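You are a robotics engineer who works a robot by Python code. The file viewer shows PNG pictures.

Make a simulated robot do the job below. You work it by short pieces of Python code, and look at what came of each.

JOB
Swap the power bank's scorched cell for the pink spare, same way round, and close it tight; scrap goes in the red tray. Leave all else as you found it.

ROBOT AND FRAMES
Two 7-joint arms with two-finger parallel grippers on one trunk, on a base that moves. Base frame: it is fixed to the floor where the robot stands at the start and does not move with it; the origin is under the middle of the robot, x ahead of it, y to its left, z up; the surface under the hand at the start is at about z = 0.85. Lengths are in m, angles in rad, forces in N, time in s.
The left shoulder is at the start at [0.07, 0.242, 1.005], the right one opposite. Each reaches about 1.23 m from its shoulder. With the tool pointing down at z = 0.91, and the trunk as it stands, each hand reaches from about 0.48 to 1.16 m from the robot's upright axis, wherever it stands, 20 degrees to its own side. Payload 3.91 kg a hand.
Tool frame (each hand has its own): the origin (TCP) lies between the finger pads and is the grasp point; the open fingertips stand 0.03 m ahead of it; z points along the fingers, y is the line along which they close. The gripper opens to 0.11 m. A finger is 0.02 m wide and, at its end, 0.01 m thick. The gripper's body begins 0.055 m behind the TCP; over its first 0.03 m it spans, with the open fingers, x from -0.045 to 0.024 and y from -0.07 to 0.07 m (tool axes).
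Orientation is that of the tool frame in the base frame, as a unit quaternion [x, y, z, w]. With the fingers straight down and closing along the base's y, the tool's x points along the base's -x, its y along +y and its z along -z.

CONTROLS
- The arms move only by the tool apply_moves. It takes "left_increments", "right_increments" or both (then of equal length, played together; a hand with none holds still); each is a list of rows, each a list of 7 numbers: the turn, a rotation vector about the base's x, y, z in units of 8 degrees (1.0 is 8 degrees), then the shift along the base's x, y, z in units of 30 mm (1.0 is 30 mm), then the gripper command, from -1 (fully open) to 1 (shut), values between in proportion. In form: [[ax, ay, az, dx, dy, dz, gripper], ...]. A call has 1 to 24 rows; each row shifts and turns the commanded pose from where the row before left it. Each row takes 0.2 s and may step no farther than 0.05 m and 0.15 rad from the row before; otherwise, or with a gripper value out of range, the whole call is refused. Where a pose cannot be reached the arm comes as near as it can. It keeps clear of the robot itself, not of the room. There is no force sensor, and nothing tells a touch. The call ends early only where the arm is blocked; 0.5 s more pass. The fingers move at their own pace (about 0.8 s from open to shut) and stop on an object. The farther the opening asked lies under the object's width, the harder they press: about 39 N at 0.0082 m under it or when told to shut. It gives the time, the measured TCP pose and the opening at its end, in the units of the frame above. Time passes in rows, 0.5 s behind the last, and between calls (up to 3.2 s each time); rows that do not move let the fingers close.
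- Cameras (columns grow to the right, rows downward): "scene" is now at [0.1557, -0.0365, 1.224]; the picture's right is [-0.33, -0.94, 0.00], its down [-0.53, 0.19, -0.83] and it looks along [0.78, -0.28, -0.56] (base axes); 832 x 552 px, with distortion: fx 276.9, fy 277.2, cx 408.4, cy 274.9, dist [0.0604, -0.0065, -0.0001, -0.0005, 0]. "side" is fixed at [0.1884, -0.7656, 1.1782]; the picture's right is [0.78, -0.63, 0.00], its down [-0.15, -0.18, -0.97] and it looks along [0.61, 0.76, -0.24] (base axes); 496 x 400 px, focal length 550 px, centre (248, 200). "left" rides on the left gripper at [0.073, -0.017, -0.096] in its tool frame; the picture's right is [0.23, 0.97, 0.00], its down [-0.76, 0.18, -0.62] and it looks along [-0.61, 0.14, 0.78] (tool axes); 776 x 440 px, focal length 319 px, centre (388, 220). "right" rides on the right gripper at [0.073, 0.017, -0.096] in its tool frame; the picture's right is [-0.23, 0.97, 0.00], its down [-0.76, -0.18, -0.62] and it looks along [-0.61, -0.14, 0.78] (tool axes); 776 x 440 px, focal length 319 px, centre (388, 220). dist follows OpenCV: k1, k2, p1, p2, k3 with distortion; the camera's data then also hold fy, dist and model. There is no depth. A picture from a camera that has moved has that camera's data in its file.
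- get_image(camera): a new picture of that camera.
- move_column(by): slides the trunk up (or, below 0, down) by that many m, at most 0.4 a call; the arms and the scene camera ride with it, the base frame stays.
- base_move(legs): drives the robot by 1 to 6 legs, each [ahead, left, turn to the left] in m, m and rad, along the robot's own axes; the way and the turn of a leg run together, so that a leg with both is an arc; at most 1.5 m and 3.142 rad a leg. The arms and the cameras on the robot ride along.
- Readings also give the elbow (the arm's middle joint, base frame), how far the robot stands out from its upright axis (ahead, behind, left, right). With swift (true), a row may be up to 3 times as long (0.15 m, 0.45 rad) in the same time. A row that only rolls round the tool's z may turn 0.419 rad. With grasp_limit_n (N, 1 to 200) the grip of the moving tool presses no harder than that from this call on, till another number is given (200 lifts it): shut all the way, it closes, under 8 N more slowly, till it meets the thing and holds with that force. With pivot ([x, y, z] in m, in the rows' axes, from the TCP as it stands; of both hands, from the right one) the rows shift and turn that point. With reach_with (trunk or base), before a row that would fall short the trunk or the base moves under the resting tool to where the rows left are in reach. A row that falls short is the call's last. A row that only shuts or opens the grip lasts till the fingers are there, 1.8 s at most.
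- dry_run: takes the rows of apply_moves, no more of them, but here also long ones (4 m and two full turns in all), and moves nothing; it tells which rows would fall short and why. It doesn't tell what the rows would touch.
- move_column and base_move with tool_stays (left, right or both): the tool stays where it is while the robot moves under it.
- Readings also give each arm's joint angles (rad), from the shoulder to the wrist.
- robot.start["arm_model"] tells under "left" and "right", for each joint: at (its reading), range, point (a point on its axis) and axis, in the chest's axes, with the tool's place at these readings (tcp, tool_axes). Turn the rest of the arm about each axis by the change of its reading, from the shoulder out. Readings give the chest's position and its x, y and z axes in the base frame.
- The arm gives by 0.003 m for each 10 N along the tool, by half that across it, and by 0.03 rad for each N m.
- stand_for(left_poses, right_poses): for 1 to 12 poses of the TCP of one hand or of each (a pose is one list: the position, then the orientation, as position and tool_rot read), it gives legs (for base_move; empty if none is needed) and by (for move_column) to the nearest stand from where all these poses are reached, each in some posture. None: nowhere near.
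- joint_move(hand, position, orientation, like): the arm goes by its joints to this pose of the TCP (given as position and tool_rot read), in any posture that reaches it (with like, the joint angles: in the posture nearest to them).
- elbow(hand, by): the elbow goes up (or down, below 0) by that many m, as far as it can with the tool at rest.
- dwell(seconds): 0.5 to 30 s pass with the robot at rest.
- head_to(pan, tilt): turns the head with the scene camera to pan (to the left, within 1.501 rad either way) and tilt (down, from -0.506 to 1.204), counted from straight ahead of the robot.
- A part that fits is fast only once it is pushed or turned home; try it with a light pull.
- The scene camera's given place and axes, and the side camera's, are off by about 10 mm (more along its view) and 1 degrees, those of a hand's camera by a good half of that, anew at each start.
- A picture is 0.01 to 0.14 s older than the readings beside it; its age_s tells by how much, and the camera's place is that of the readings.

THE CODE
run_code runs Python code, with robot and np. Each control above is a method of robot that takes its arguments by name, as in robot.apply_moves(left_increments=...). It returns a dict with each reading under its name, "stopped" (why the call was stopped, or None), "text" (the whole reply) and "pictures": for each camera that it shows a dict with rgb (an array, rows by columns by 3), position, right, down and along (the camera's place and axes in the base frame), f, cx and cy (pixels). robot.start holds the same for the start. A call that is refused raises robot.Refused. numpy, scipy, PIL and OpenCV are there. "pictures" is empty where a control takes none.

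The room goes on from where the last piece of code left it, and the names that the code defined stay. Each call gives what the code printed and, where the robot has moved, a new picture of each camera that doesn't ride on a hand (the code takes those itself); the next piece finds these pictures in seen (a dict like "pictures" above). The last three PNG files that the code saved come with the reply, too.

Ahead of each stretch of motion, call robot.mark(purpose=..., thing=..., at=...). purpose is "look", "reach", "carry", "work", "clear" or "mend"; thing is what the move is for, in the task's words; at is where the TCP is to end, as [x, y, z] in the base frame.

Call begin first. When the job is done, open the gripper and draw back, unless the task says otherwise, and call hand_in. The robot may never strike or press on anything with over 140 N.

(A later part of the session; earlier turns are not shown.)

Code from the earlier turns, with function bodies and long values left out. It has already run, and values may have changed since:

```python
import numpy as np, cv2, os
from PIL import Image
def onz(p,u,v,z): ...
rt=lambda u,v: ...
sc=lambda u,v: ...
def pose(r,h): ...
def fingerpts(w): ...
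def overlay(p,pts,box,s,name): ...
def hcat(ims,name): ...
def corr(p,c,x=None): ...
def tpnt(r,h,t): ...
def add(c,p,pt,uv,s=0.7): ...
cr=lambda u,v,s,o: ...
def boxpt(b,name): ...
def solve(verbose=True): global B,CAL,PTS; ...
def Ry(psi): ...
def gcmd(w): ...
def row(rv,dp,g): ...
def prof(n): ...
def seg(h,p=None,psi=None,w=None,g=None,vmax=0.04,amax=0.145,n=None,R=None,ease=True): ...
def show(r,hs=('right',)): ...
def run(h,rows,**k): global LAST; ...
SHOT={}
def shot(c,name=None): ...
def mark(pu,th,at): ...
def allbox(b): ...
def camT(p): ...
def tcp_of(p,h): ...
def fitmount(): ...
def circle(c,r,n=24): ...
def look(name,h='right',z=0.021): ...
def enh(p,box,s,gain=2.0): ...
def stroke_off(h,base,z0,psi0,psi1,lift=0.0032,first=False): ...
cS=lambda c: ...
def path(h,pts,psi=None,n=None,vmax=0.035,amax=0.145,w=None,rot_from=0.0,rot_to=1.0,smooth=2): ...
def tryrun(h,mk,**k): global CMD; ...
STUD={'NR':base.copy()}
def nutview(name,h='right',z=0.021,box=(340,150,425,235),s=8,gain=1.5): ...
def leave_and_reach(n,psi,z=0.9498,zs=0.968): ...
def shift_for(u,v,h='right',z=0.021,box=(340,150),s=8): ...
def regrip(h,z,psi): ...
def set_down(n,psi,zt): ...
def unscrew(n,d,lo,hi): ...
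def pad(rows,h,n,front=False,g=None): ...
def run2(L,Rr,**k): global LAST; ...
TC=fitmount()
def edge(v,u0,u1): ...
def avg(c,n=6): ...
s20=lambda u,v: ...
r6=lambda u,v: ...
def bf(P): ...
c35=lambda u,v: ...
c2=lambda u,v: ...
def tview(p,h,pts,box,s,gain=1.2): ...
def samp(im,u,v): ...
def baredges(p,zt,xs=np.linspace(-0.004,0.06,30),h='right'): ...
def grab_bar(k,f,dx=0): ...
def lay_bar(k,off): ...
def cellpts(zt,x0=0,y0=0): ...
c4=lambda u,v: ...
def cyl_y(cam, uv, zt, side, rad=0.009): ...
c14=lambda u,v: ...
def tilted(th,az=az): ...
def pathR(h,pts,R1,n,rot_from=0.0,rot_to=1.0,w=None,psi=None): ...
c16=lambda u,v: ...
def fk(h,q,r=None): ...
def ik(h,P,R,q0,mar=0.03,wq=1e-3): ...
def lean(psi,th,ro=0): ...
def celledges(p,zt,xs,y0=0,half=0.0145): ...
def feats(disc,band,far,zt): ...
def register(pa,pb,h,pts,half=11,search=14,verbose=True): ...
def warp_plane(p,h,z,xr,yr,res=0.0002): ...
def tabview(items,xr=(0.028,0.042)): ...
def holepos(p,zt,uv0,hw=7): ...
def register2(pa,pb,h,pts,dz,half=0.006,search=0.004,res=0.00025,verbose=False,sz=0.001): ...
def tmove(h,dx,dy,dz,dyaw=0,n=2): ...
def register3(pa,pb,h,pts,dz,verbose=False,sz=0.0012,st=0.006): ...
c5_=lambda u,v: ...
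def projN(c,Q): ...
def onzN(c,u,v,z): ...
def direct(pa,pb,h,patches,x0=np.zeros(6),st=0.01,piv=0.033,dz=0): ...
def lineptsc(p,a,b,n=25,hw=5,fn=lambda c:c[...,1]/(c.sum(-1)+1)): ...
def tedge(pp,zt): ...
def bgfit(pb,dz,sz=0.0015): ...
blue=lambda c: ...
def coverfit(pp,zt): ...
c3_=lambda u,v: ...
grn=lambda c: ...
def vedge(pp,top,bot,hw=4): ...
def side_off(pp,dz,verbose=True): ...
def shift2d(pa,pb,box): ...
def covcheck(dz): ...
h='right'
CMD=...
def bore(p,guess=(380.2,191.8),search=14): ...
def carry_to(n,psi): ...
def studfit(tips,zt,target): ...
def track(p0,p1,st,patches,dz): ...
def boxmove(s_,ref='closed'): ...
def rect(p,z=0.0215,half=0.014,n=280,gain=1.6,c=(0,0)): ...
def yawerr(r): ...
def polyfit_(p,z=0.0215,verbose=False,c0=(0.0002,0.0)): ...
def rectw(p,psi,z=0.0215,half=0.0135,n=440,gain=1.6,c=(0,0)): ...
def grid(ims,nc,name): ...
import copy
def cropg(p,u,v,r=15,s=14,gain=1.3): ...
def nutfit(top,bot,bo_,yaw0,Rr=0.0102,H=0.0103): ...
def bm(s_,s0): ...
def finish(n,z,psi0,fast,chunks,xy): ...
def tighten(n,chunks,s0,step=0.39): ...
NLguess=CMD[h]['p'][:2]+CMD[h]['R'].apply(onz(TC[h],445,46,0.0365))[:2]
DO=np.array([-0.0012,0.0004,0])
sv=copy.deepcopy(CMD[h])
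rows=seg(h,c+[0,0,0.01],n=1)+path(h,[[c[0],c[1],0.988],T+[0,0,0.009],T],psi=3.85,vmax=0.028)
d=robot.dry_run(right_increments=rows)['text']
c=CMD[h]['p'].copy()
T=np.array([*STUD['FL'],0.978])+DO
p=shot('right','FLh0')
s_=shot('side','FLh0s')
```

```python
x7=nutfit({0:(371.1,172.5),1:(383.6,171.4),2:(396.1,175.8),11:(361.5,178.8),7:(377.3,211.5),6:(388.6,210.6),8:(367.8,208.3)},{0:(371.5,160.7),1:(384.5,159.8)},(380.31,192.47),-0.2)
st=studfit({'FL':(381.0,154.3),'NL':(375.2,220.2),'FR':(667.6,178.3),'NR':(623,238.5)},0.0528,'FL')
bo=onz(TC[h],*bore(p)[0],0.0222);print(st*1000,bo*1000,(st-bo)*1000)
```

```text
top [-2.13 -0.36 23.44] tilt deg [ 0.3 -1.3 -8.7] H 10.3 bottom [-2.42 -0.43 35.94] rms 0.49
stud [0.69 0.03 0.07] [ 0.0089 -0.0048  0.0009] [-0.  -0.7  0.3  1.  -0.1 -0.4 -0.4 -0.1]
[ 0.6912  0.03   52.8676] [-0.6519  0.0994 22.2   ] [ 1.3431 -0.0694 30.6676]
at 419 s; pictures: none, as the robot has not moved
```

```python
P0=SHOT['FLh0'][1];z0=st[2];bo=onz(TC[h],*bore(P0)[0],0.0211);print((st-bo)*1000)
PT=[(650,162,690,196,z0-0.0004),(606,224,642,252,z0-0.0004),(482,214,565,236,z0+0.012),(335,85,368,105,z0+0.012),(250,148,283,179,z0+0.0655),(420,92,560,116,z0+0.012)]
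dz=-0.016
r=run(h,tmove(h,0.0005,-0.0001,dz,n=3))
p=shot('right','FLh1');s_=shot('side','FLh1s')
print(np.round((track(P0,p,st,PT,dz)-bo)*1000,2), bore(p))
hcat([enh(p,(330,130,440,230),7,1.5),enh(s_,(218,200,262,244),16,1.5)],'a.png')
```

```text
[ 0.6407 -0.2558 31.7676]
t 420.3 stopped None
right [ 0.6883 -0.1237  0.9663] err mm [-0.5527  0.5531  4.3   ] rot err [ 0.0012  0.0026 -0.0016] w 0.02 q [-0.86, 2.208, 1.031, 2.08, 1.948, -1.431, -2.641]
moved (tool) mm [0.24 0.17 0.69] yaw -0.0014 tilt [-0.0004 -0.0021] sig [0.05 0.07 0.09 0.53 0.7  0.95] res [0.23, 0.21, 0.25, 0.16, 0.08, 0.1]
[ 0.88 -0.09 16.45] (array([380.5435, 190.917 ]), 0.8440868854522705)
at 420 s; pictures: scene, side, a.png
```

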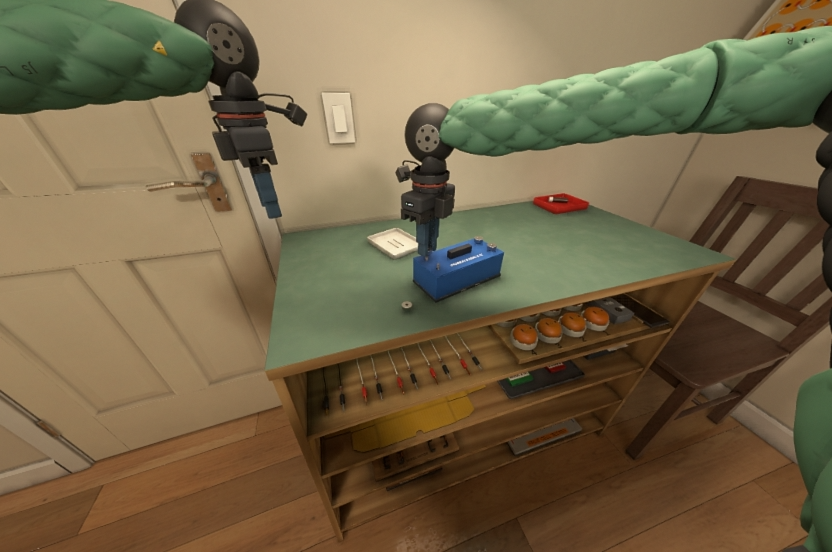

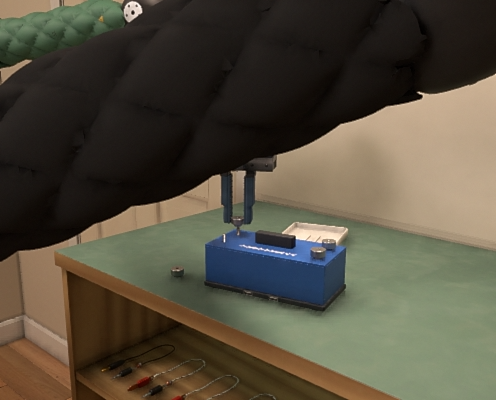

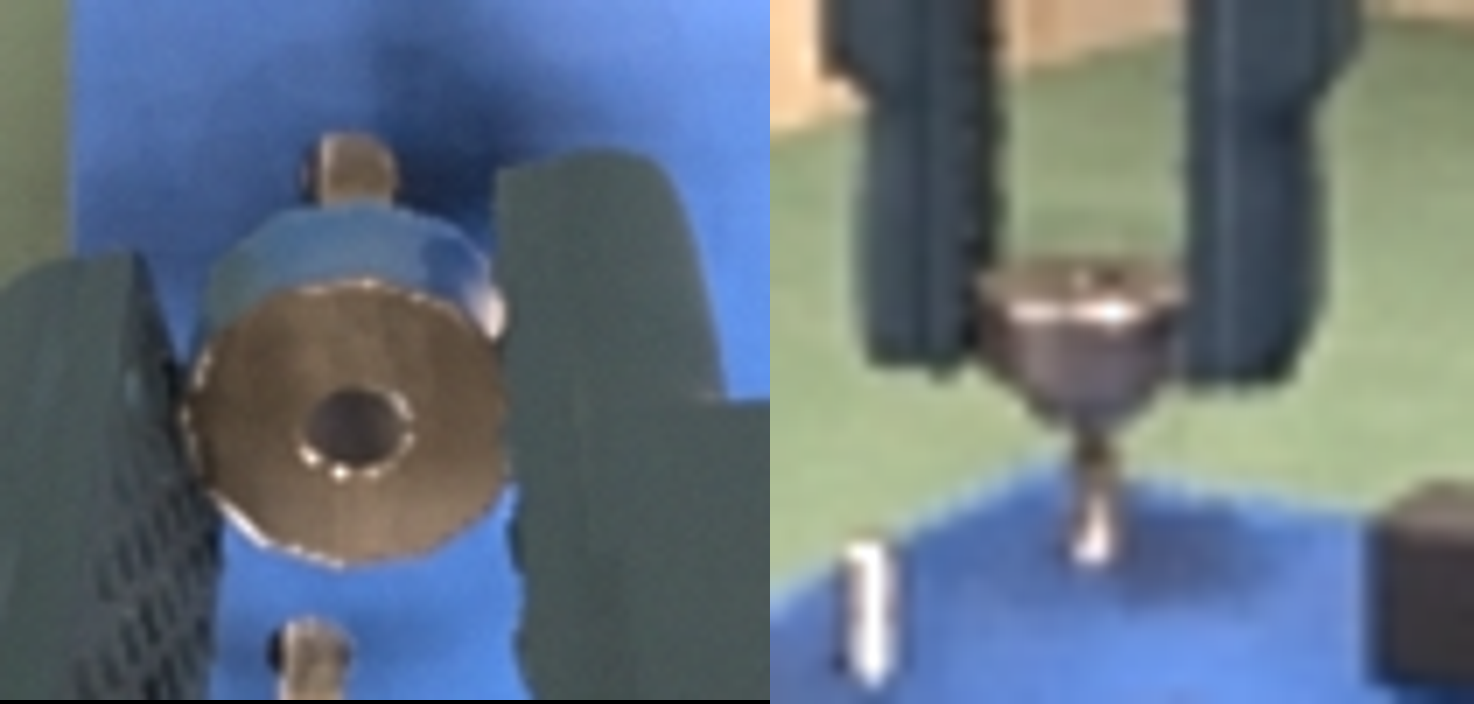

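```python
r=run(h,tmove(h,0.0007,0.0,-0.0025,n=2));dz+=-0.0025
p=shot('right','FLh2');s_=shot('side','FLh2s')
print(np.round((track(P0,p,st,PT,dz)-bo)*1000,2), bore(p))
hcat([enh(p,(330,130,440,230),7,1.5),enh(s_,(218,200,262,244),16,1.5)],'a.png')
```

```text
t 421.0 stopped None
right [ 0.6874 -0.1239  0.9643] err mm [-1.9843 -0.1024  4.8   ] rot err [ 0.0012  0.0026 -0.0016] w 0.02 q [-0.862, 2.21, 1.03, 2.08, 1.944, -1.426, -2.639]
moved (tool) mm [-0.55  0.52  0.52] yaw -0.0015 tilt [-0.0003 -0.0024] sig [0.05 0.08 0.08 0.53 0.69 0.93] res [0.27, 0.22, 0.3, 0.2, 0.11, 0.12]
[ 0.09  0.27 13.79] (array([380.582 , 190.9276]), 0.7900728583335876)
at 421 s; pictures: scene, side, a.png
```

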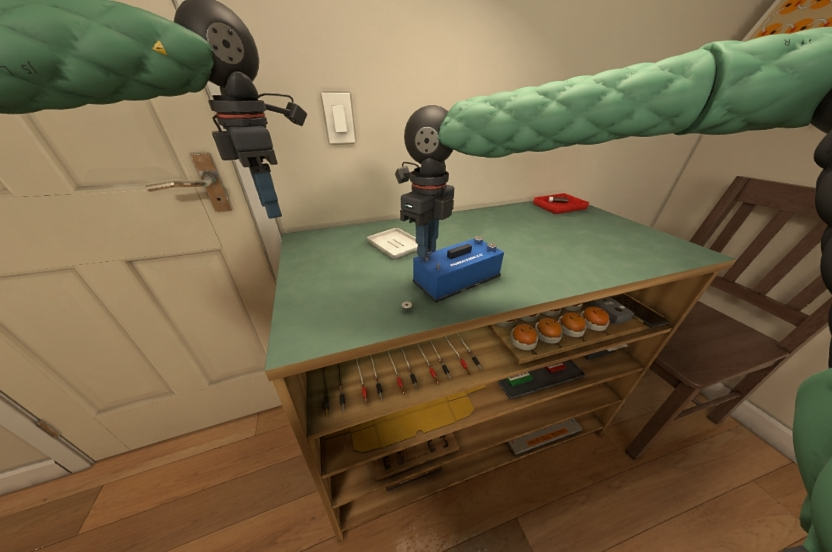

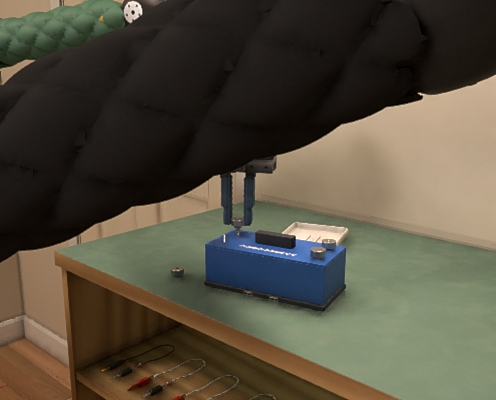

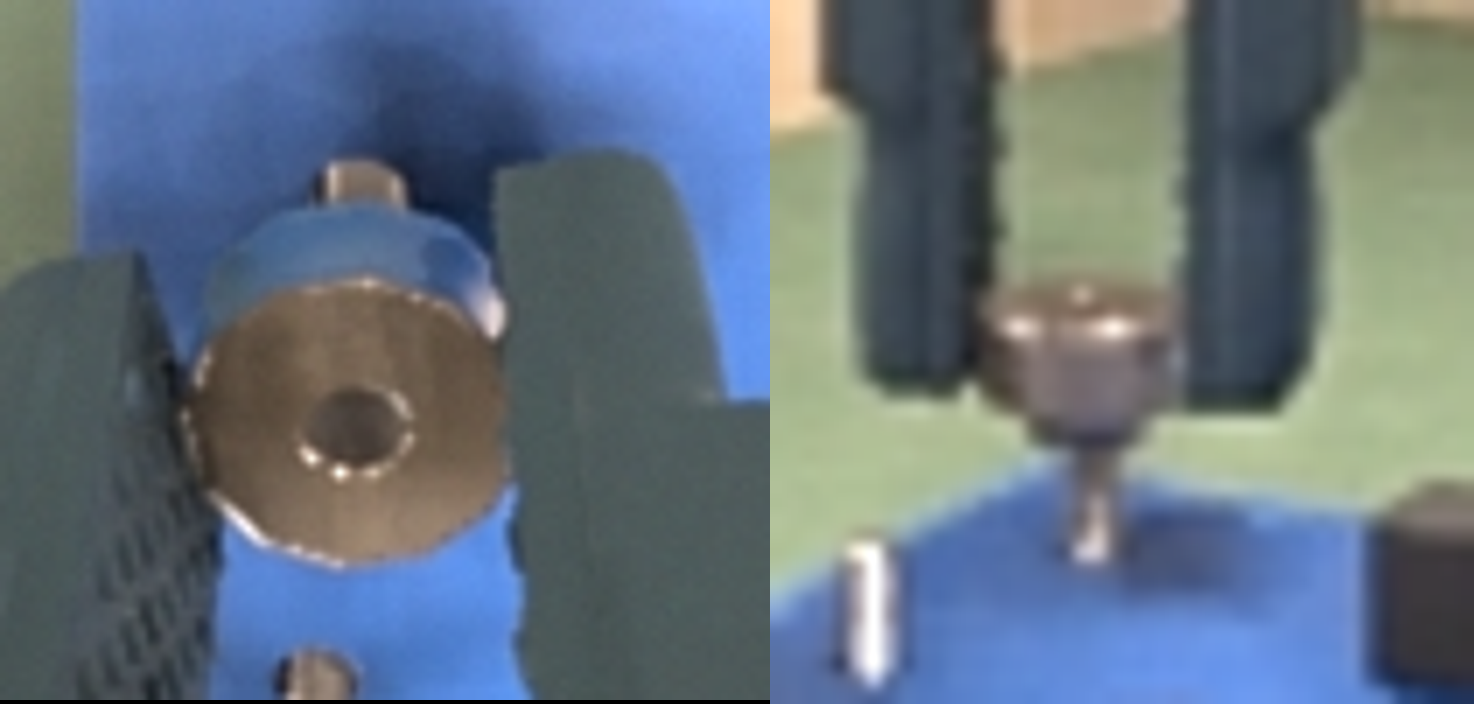

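```python
r=run(h,tmove(h,0,0.0003,-0.0045,n=3));dz+=-0.0045
p=shot('right','FLh3');e=(track(P0,p,st,PT,dz)-bo)*1000;print(np.round(e,2),bore(p))
if e[2]<10.5 and abs(bore(p)[0][1]-190.93)<0.7:
    d_=-(e[2]-2.9+1.2)/1000
    r=run(h,tmove(h,0,0,d_,n=3));dz+=d_
    p=shot('right','FLh4');e=(track(P0,p,st,PT,dz)-bo)*1000;print(np.round(e,2),bore(p))
s_=shot('side')
hcat([enh(p,(330,130,440,230),7,1.5),enh(s_,(218,200,262,244),16,1.5)],'a.png');print(CMD[h]['p'])
```

```text
t 421.8 stopped None
right [ 0.6897 -0.1229  0.9611] err mm [0.1205 1.1254 6.1   ] rot err [0.0037 0.0014 0.0021] w 0.02 q [-0.866, 2.208, 1.026, 2.086, 1.937, -1.419, -2.637]
moved (tool) mm [-0.66  0.26  1.17] yaw -0.002 tilt [ 0.0008 -0.001 ] sig [0.05 0.07 0.07 0.52 0.64 0.85] res [0.31, 0.53, 0.35, 0.22, 0.11, 0.15]
[-0.02  0.01  9.93] (array([381.1533, 191.0382]), 0.6627950668334961)
t 422.6 stopped None
right [ 0.6889 -0.1225  0.954 ] err mm [-0.6795  1.5254  7.2344] rot err [0.0037 0.0014 0.0021] w 0.02 q [-0.871, 2.208, 1.021, 2.087, 1.93, -1.41, -2.637]
moved (tool) mm [-0.87  0.26  3.59] yaw -0.0017 tilt [-0.0012 -0.0028] sig [0.05 0.08 0.08 0.55 0.67 0.97] res [0.39, 1.08, 0.42, 0.3, 0.16, 0.21]
[-0.23  0.    4.12] (array([380.3576, 190.3704]), 0.8545048832893372)
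[ 0.6896 -0.124   0.9468]
at 423 s; pictures: scene, side, a.png
```

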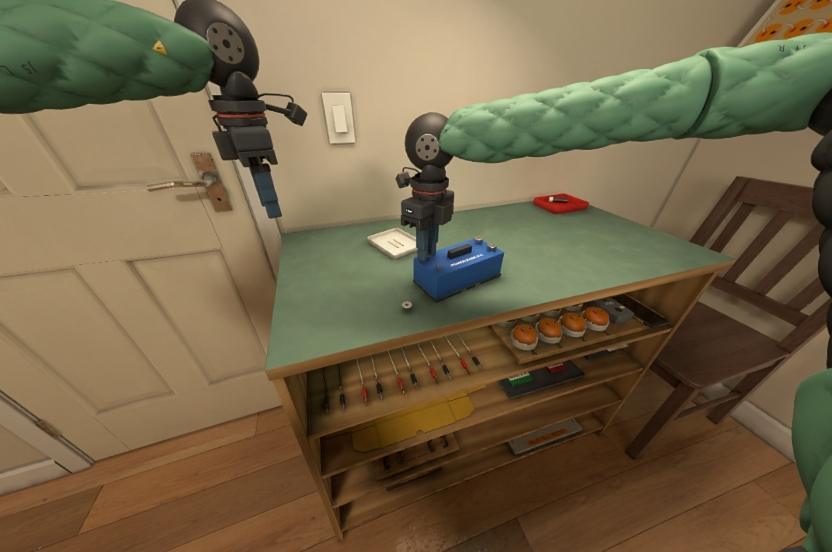

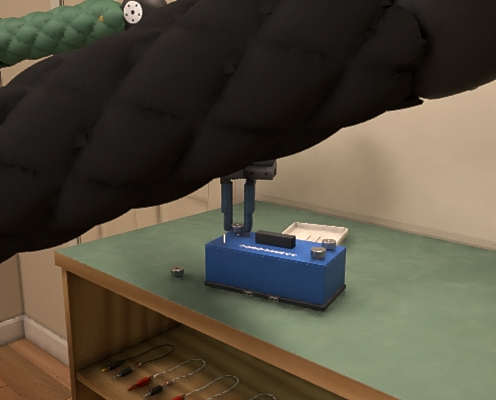

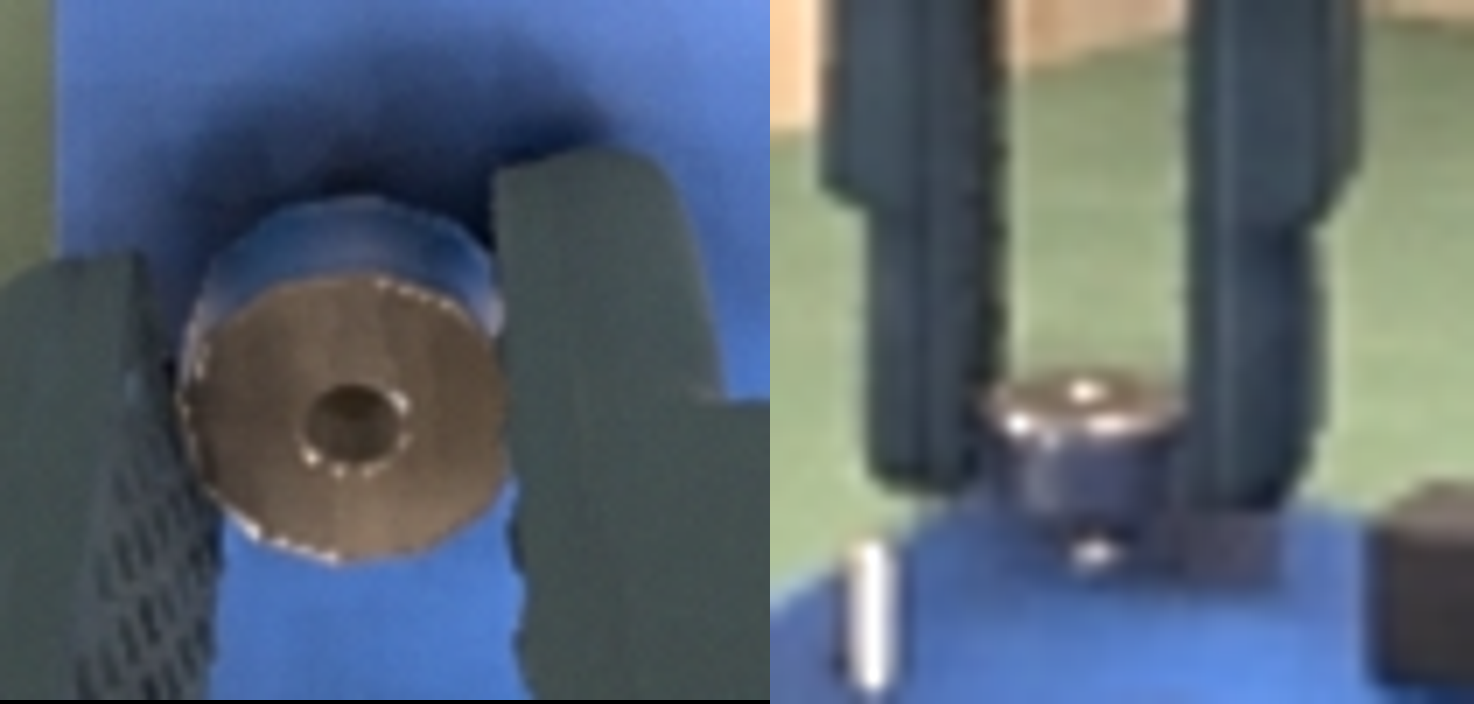

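```python
xy=CMD[h]['p'][:2].copy()
mark('work','screw on far left thumb nut',[*xy,0.947])
r=run(h,seg(h,[*xy,0.9478],psi=-1.7,amax=0.41))
p=shot('right','FLs0');s_=shot('side');print(boxmove(s_))
hcat([cropg(p,381,185,r=35,s=12,gain=1.6),enh(s_,(218,200,262,244),16,1.5)],'a.png')
```

```text
t 426.1 stopped None
right [ 0.6897 -0.1234  0.9521] err mm [0.1205 0.6254 4.3   ] rot err [ 0.0032  0.0055 -0.0009] w 0.02 q [-0.492, 2.496, 0.482, 2.087, 2.222, -1.042, 2.698]
(array([-0.2, -0.6]), array([0.12, 0.  ]), array([0.17, 0.12]))
at 426 s; pictures: scene, side, a.png
```

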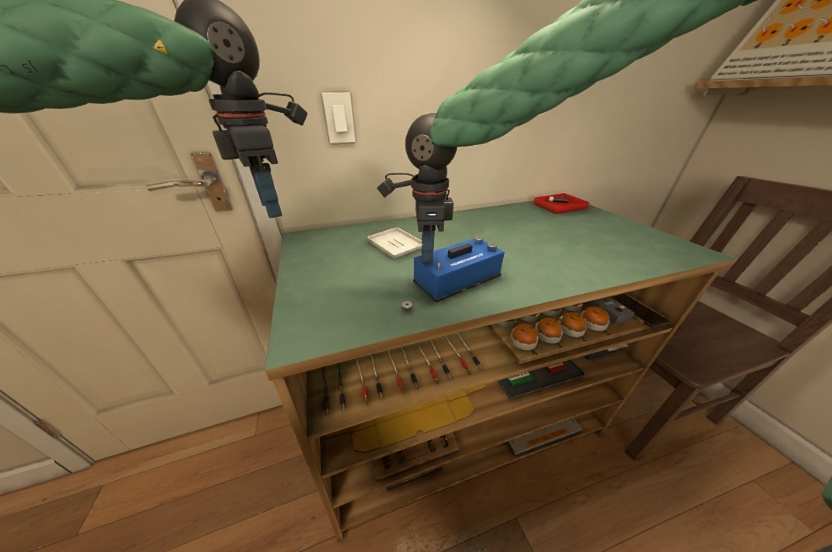

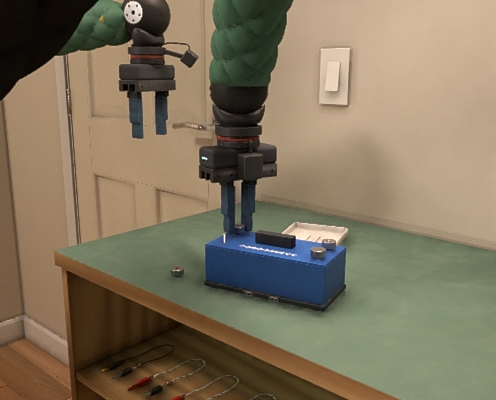

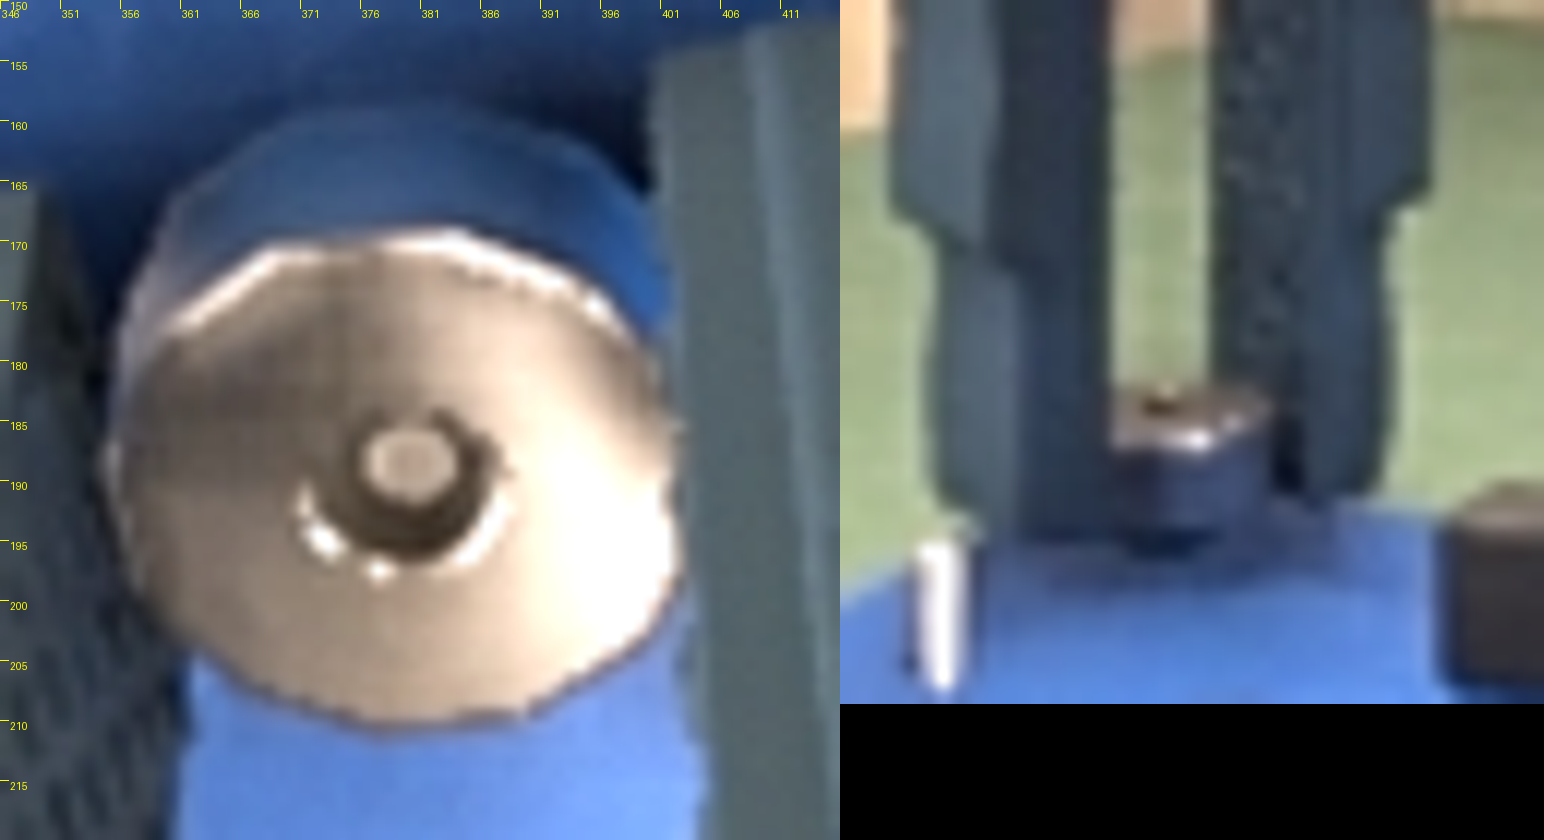

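```python
ims=[]
for k,z in enumerate([0.9475,0.9470]):
    r=run(h,seg(h,p=[*xy,z],w=0.029,n=2)+seg(h,psi=3.9,amax=0.41)+seg(h,w=0.008,n=1))
    p=shot('right',f'FLg{k+1}');ims.append(rect(p,n=400))
    r=run(h,seg(h,[*xy,z-0.0006],psi=-1.7,amax=0.41))
    p=shot('right',f'FLs{k+1}');s_=shot('side');ims.append(rect(p,n=400,gain=1.2))
    print(boxmove(s_))
hcat(ims,'a.png')
```

```text
t 431.4 stopped None
right [ 0.6882 -0.1241  0.9521] err mm [-1.3795 -0.0746  4.6   ] rot err [0.0011 0.0026 0.0041] w 0.0196 q [-0.88, 2.206, 1.028, 2.087, 1.929, -1.417, -2.688]
t 434.8 stopped None
right [ 0.6888 -0.1214  0.9521] err mm [-0.7795  2.6254  5.2   ] rot err [ 0.0073  0.0038 -0.0052] w 0.0185 q [-0.49, 2.505, 0.473, 2.086, 2.231, -1.031, 2.695]
(array([-0.19, -0.79]), array([-0.03, -0.17]), array([0.19, 0.14]))
t 439.9 stopped None
right [ 0.6891 -0.1231  0.9518] err mm [-0.4795  0.9254  4.8   ] rot err [-0.0015  0.0037 -0.0004] w 0.0185 q [-0.925, 2.194, 1.087, 2.084, 1.911, -1.452, -2.674]
t 443.4 stopped None
right [ 0.689  -0.1239  0.9516] err mm [-0.5795  0.1254  5.2   ] rot err [ 0.0002  0.0028 -0.0096] w 0.0185 q [-0.497, 2.491, 0.489, 2.089, 2.206, -1.047, 2.717]
(array([-0.1 , -0.81]), array([ 0.11, -0.16]), array([0.18, 0.13]))
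at 443 s; pictures: scene, side, a.png
```

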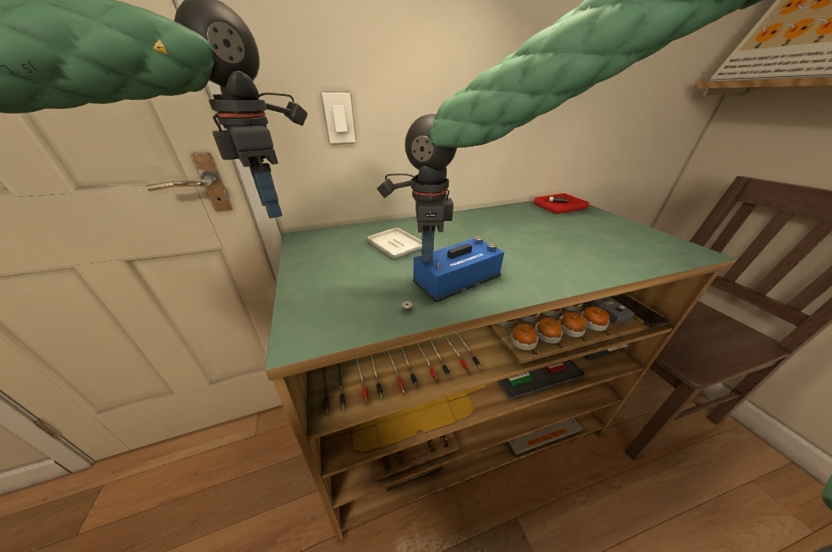

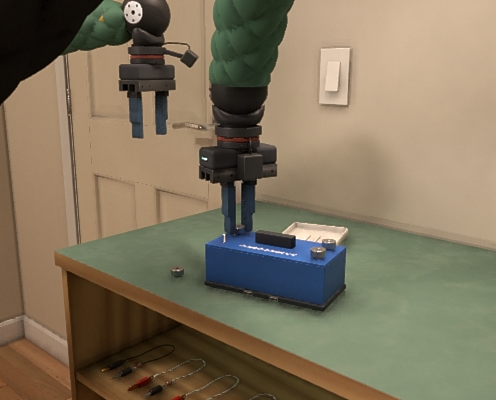

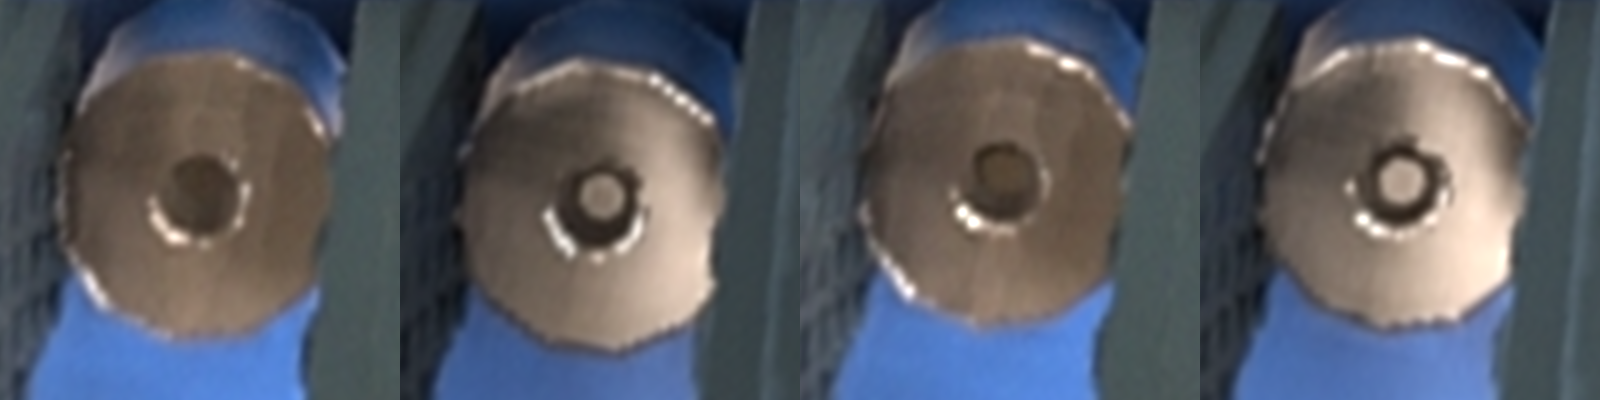

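```python
xy=xy+[0.0002,0.0004]
finish('FL',0.9460,3.9,2.3,7,xy)
```

```text
t 448.2 stopped None
right [ 0.6887 -0.1238  0.9517] err mm [-1.0795 -0.1746  5.7   ] rot err [-0.0004  0.0063  0.0015] w 0.0185 q [-0.883, 2.206, 1.033, 2.086, 1.929, -1.421, -2.686]
t 450.1 stopped None
right [ 0.6899 -0.122   0.9516] err mm [0.1205 1.6254 5.9   ] rot err [ 0.0042  0.0015 -0.0009] w 0.0185 q [-0.681, 2.309, 0.764, 2.087, 2.032, -1.251, -0.454]
(array([-0.08, -0.56]), array([0.08, 0.  ]))
t 451.0 stopped None
right [ 0.69   -0.1223  0.9516] err mm [0.2205 1.3254 5.9   ] rot err [ 0.0083 -0.0015  0.001 ] w 0.0185 q [-0.642, 2.334, 0.714, 2.087, 2.056, -1.215, -0.086]
1.21 (array([-0.11, -0.63]), array([0.09, 0.01])) 0.001
t 452.0 stopped None
right [ 0.6899 -0.1225  0.9516] err mm [0.1205 1.1254 5.9   ] rot err [0.0018 0.0008 0.0097] w 0.0187 q [-0.6, 2.372, 0.651, 2.087, 2.089, -1.175, 0.271]
0.82 (array([-0.13, -0.68]), array([0.07, 0.02])) 0.0097
t 453.6 stopped None
right [ 0.6896 -0.1227  0.952 ] err mm [-0.1795  0.9254  6.3   ] rot err [ 0.0004 -0.002  -0.0026] w 0.0199 q [-0.604, 2.368, 0.658, 2.089, 2.086, -1.178, 0.675]
0.43 (array([ 0.13, -0.92]), array([0.21, 0.01])) -0.0026
t 454.6 stopped None
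right [ 0.6895 -0.123   0.952 ] err mm [-0.2795  0.6254  6.3   ] rot err [-0.004  -0.0001  0.008 ] w 0.0188 q [-0.606, 2.37, 0.66, 2.086, 2.087, -1.185, 1.056]
0.04 (array([-0.07, -1.09]), array([0.2 , 0.01])) 0.008
t 455.7 stopped None
right [ 0.6888 -0.1221  0.9521] err mm [-0.9795  1.5254  6.4   ] rot err [-0.0039  0.0007  0.0023] w 0.0197 q [-0.604, 2.372, 0.66, 2.087, 2.086, -1.183, 1.452]
-0.35 (array([ 0.11, -1.16]), array([0.31, 0.02])) 0.0023
t 456.9 stopped None
right [ 0.689  -0.1216  0.9523] err mm [-0.7795  2.0254  6.6   ] rot err [-0.0011  0.0026  0.0054] w 0.0183 q [-0.607, 2.367, 0.663, 2.087, 2.087, -1.183, 1.84]
-0.74 (array([ 0.2 , -1.03]), array([ 0.33, -0.01])) 0.0054
t 457.9 stopped None
right [ 0.6904 -0.1209  0.9536] err mm [0.6205 2.7254 7.9   ] rot err [ 0.0044 -0.0005  0.0056] w 0.0199 q [-0.607, 2.367, 0.665, 2.087, 2.084, -1.18, 2.232]
-1.13 (array([ 0.26, -0.98]), array([0.29, 0.05])) 0.0056
at 458 s; pictures: scene, side, a.png
```

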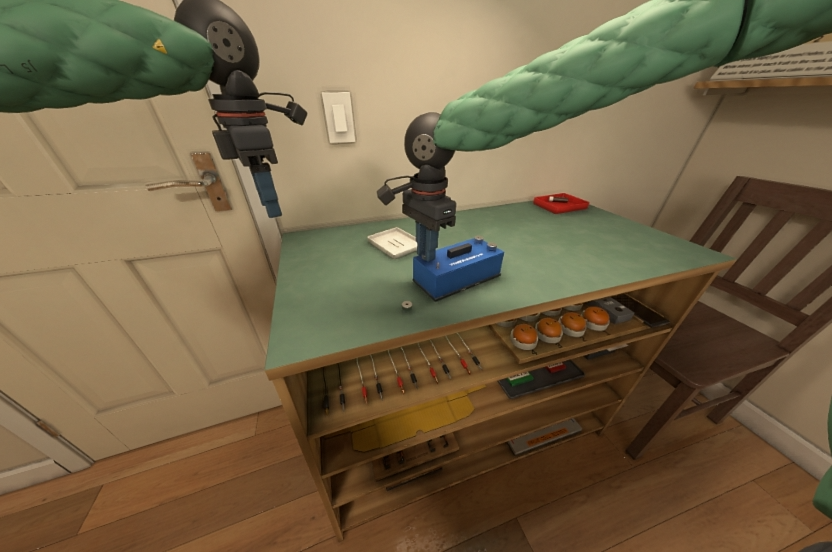

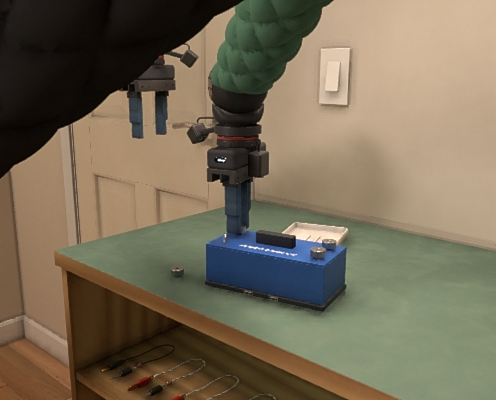

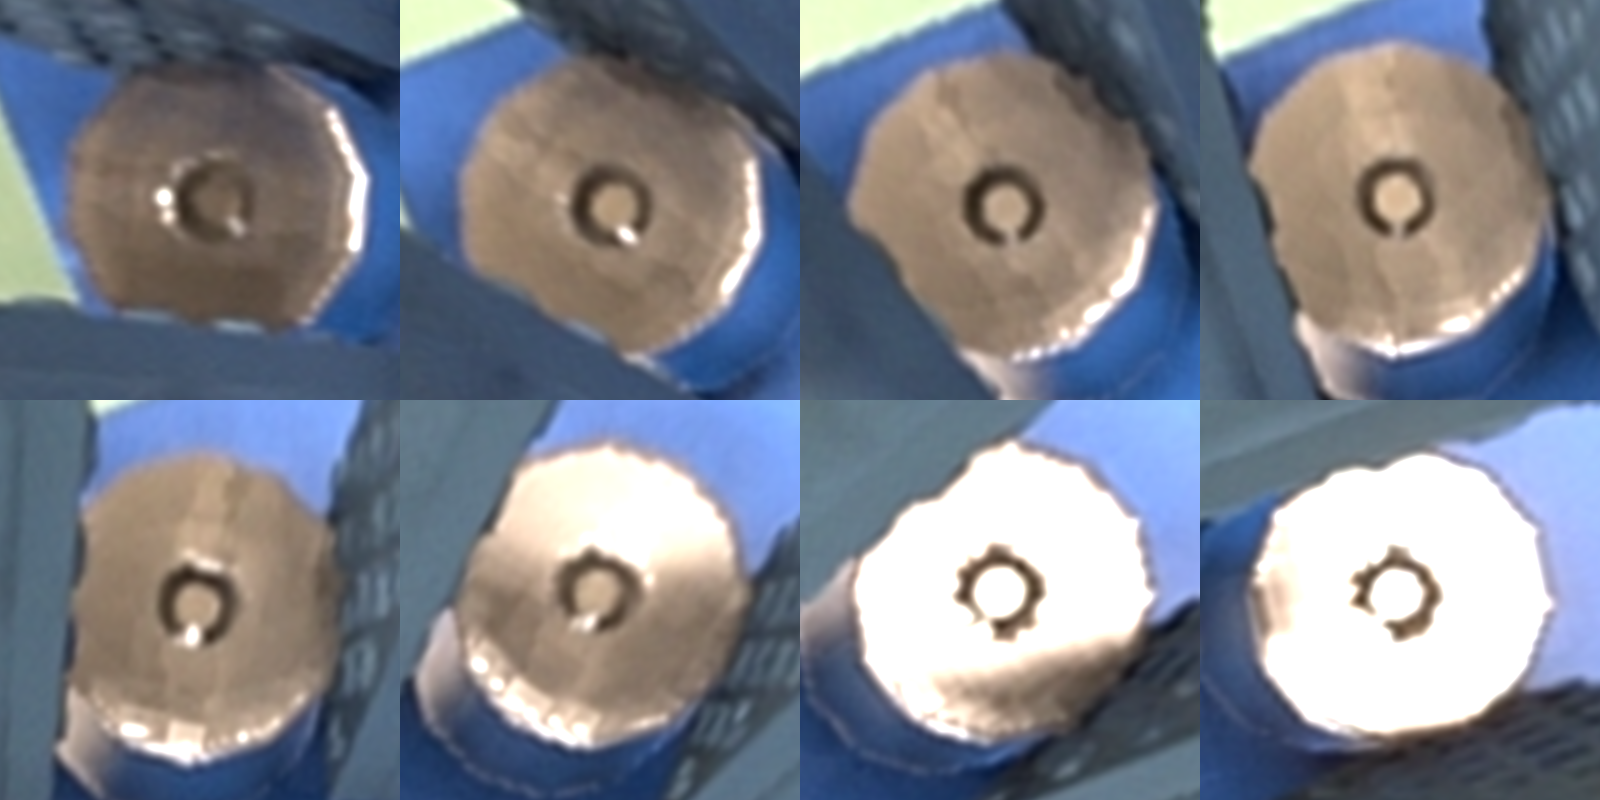

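```python
cs=[(441.7,14.7),(457.9,15),(469.9,24.7),(474.1,40.8),(470.6,57.9),(460.6,71.1),(447,77),(432.5,76.3),(422,67),(416.8,52.5),(418.6,36.5),(427.5,23.2)]
Q=np.array([onz(TC[h],u,v,0.037) for u,v in cs]);cq=Q.mean(0);a=np.arctan2(Q[:,1]-cq[1],Q[:,0]-cq[0]);ph=np.angle(np.exp(12j*a).mean())/12
print(cq,np.degrees(ph),np.linalg.norm(Q-cq,axis=1).mean())
dl=(ph-np.radians(-12)+np.pi/12)%(np.pi/6)-np.pi/12;psi_p=1.076-dl
if psi_p<1.1:psi_p+=np.pi/6
c=CMD[h]['p'].copy();T=NLguess+[-0.0008,0.0006];print(psi_p,T)
mark('reach','near left thumb nut',[T[0],T[1],0.880])
rows=seg(h,w=0.030,n=1)+seg(h,c+[0,0,0.013],n=1)+path(h,[[c[0],c[1],0.982],[T[0],T[1],0.978],[T[0],T[1],0.894]],psi=psi_p,vmax=0.03,w=0.032)
d=robot.dry_run(right_increments=rows)['text'];print(len(rows),d[:400])
assert d.startswith('every row')
r=run(h,rows)
p=shot('right','NLp0');Image.fromarray(p['rgb']).save('a.png')
zt=r['right_position'][2]-0.8635;print(zt,bore(p,guess=(380,175)),onz(TC[h],*bore(p,guess=(380,175))[0],zt)*1000)
cropg(p,381,172,r=35,s=12,gain=1.4).save('b.png')
```

```text
[0.0438 0.0339 0.037 ] 1.8825953017819093 0.010133982017334895
1.3573017788603088 [ 0.6119 -0.0692]
21 every row is in reach
t 463.3 stopped None
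right [ 0.6116 -0.0693  0.8993] err mm [-0.3042 -0.1073  5.3   ] rot err [ 0.0028 -0.0003 -0.0034] w 0.0317 q [-0.899, 2.286, 0.998, 2.25, 1.88, -1.285, 0.073]
0.03579999999999994 (array([383.5057, 171.9241]), 0.8665741682052612) [ 0.273   1.3417 35.8   ]
at 463 s; pictures: scene, side, a.png, b.png
```

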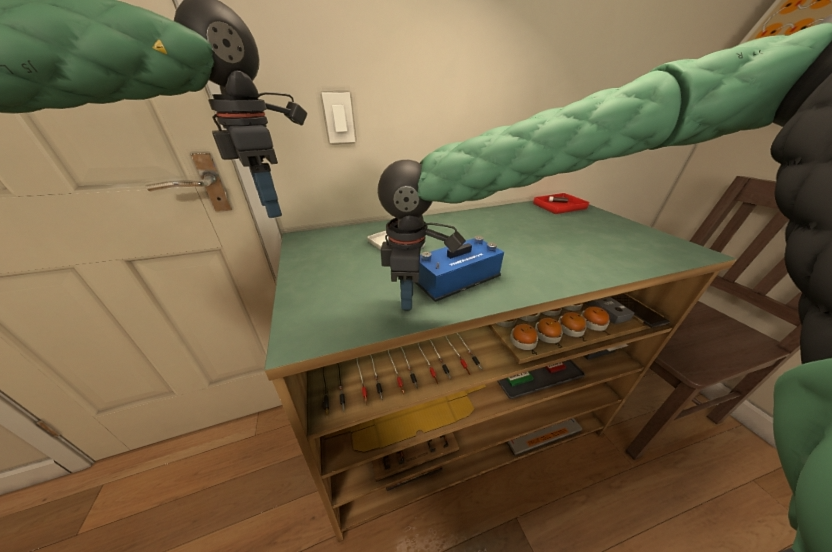

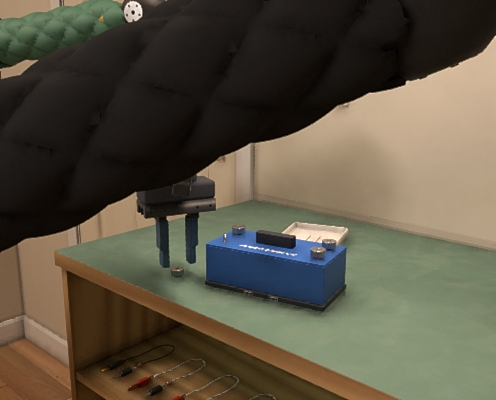

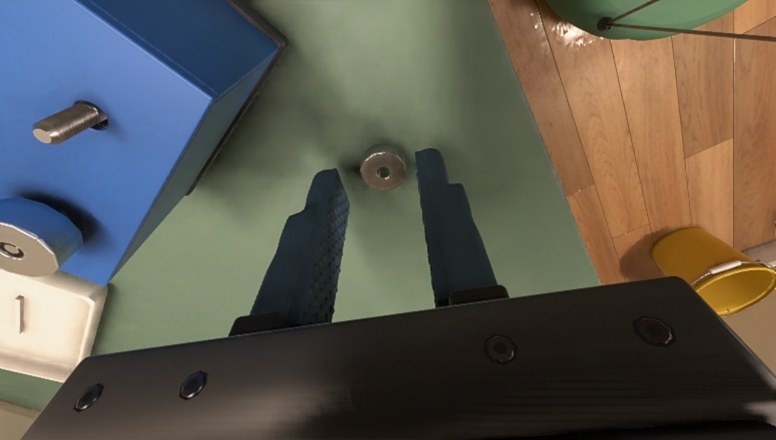

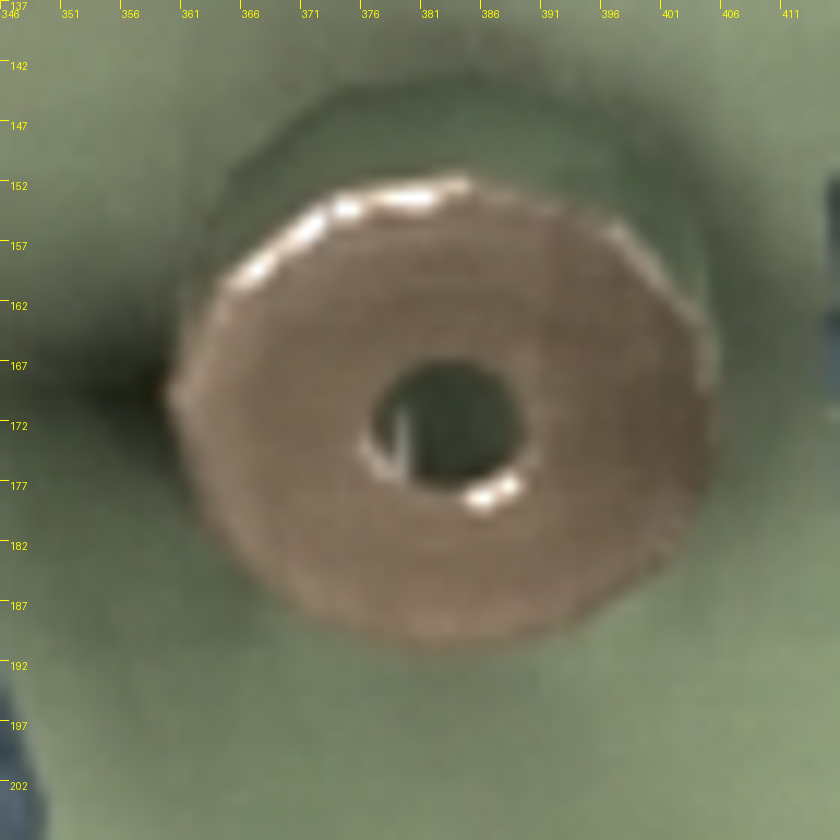

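```python
r=run(h,tmove(h,0.0,0.0007,-0.015,n=2)+seg(h,g=1.0,n=1),grasp_limit_n=25)
p=shot('right','NLp2');print(bore(p),'nut z',r['right_position'][2]-0.8635)
c=CMD[h]['p'].copy();T=np.array([*STUD['NL'],0.977])+[0.0,0.0012,0]
rows=seg(h,c+[0,0,0.01],n=1)+path(h,[[c[0],c[1],0.987],T+[0,0,0.009],T],psi=3.9,vmax=0.028)
d=robot.dry_run(right_increments=rows)['text'];print(len(rows),d[:400])
assert d.startswith('every row')
mark('carry','near left thumb nut onto its stud',[*T[:2],0.949])
r=run(h,rows)
p=shot('right','NLh0');Image.fromarray(p['rgb']).save('a.png');print(bore(p));s_=shot('side','NLh0s')
hcat([cropg(p,381,175,r=40,s=11,gain=1.4),enh(s_,(204,196,248,250),16,1.3)],'b.png')
```

```text
t 465.0 stopped None
right [ 0.6091 -0.0692  0.8853] err mm [-2.1201 -0.1557  6.3   ] rot err [ 0.0025 -0.0031 -0.0019] w 0.0201 q [-0.911, 2.292, 0.979, 2.26, 1.85, -1.258, 0.089]
(array([380.6233, 191.7322]), 0.9176647067070007) nut z 0.02179999999999993
20 every row is in reach
t 469.5 stopped None
right [ 0.6506 -0.1387  0.9816] err mm [-0.8275  0.8331  4.6   ] rot err [ 0.006   0.0067 -0.0004] w 0.0198 q [-0.86, 2.14, 1.105, 2.155, 1.957, -1.496, -2.648]
(array([380.7286, 191.6421]), 0.872717022895813)
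at 469 s; pictures: scene, side, a.png, b.png
```

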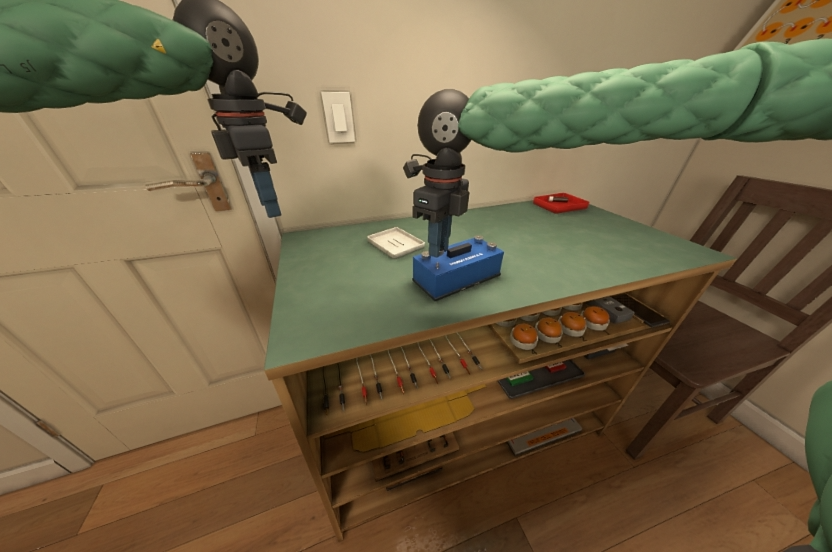

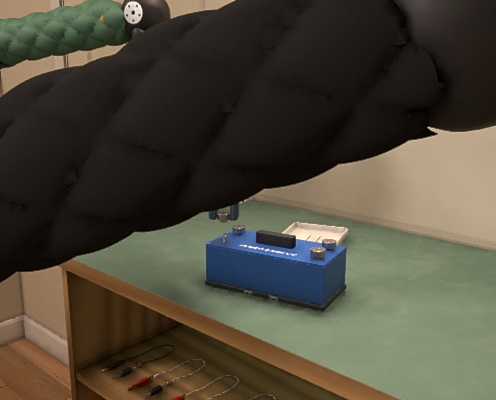

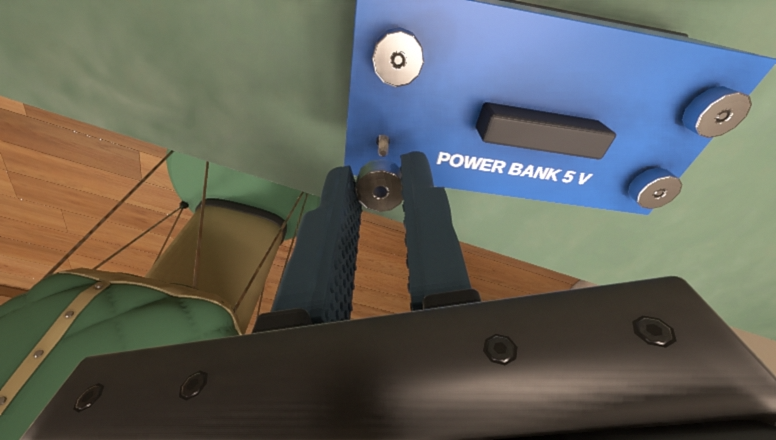

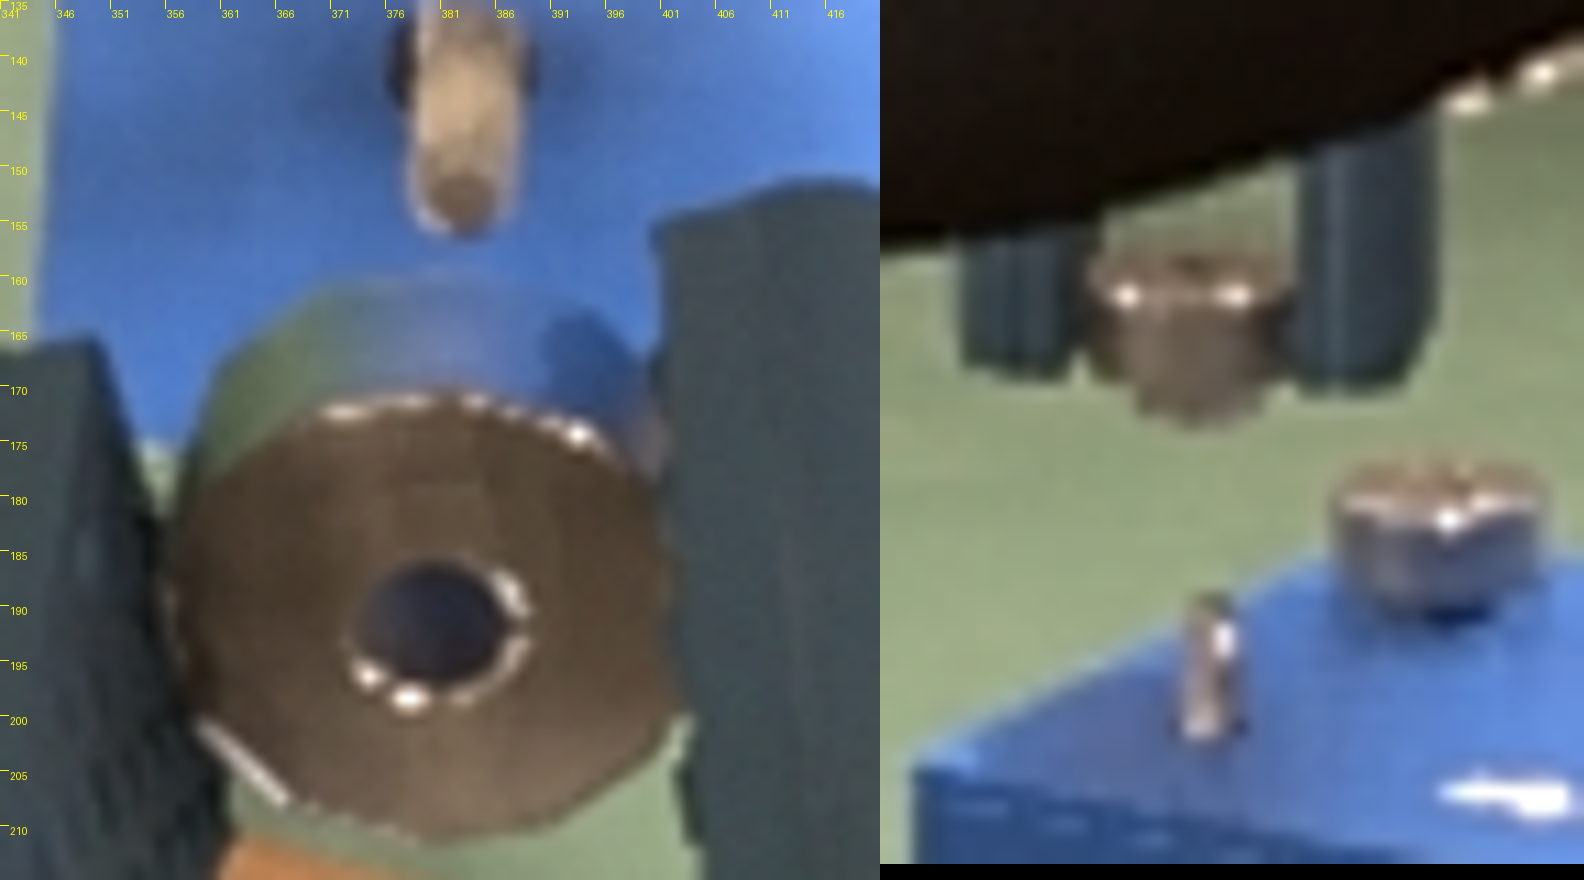

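```python
hcat([cropg(p,383,148),cropg(p,398,60,gain=0.9),cropg(p,723,116),cropg(p,661,191)],'a.png')
```

```text
at 469 s; pictures: a.png
```

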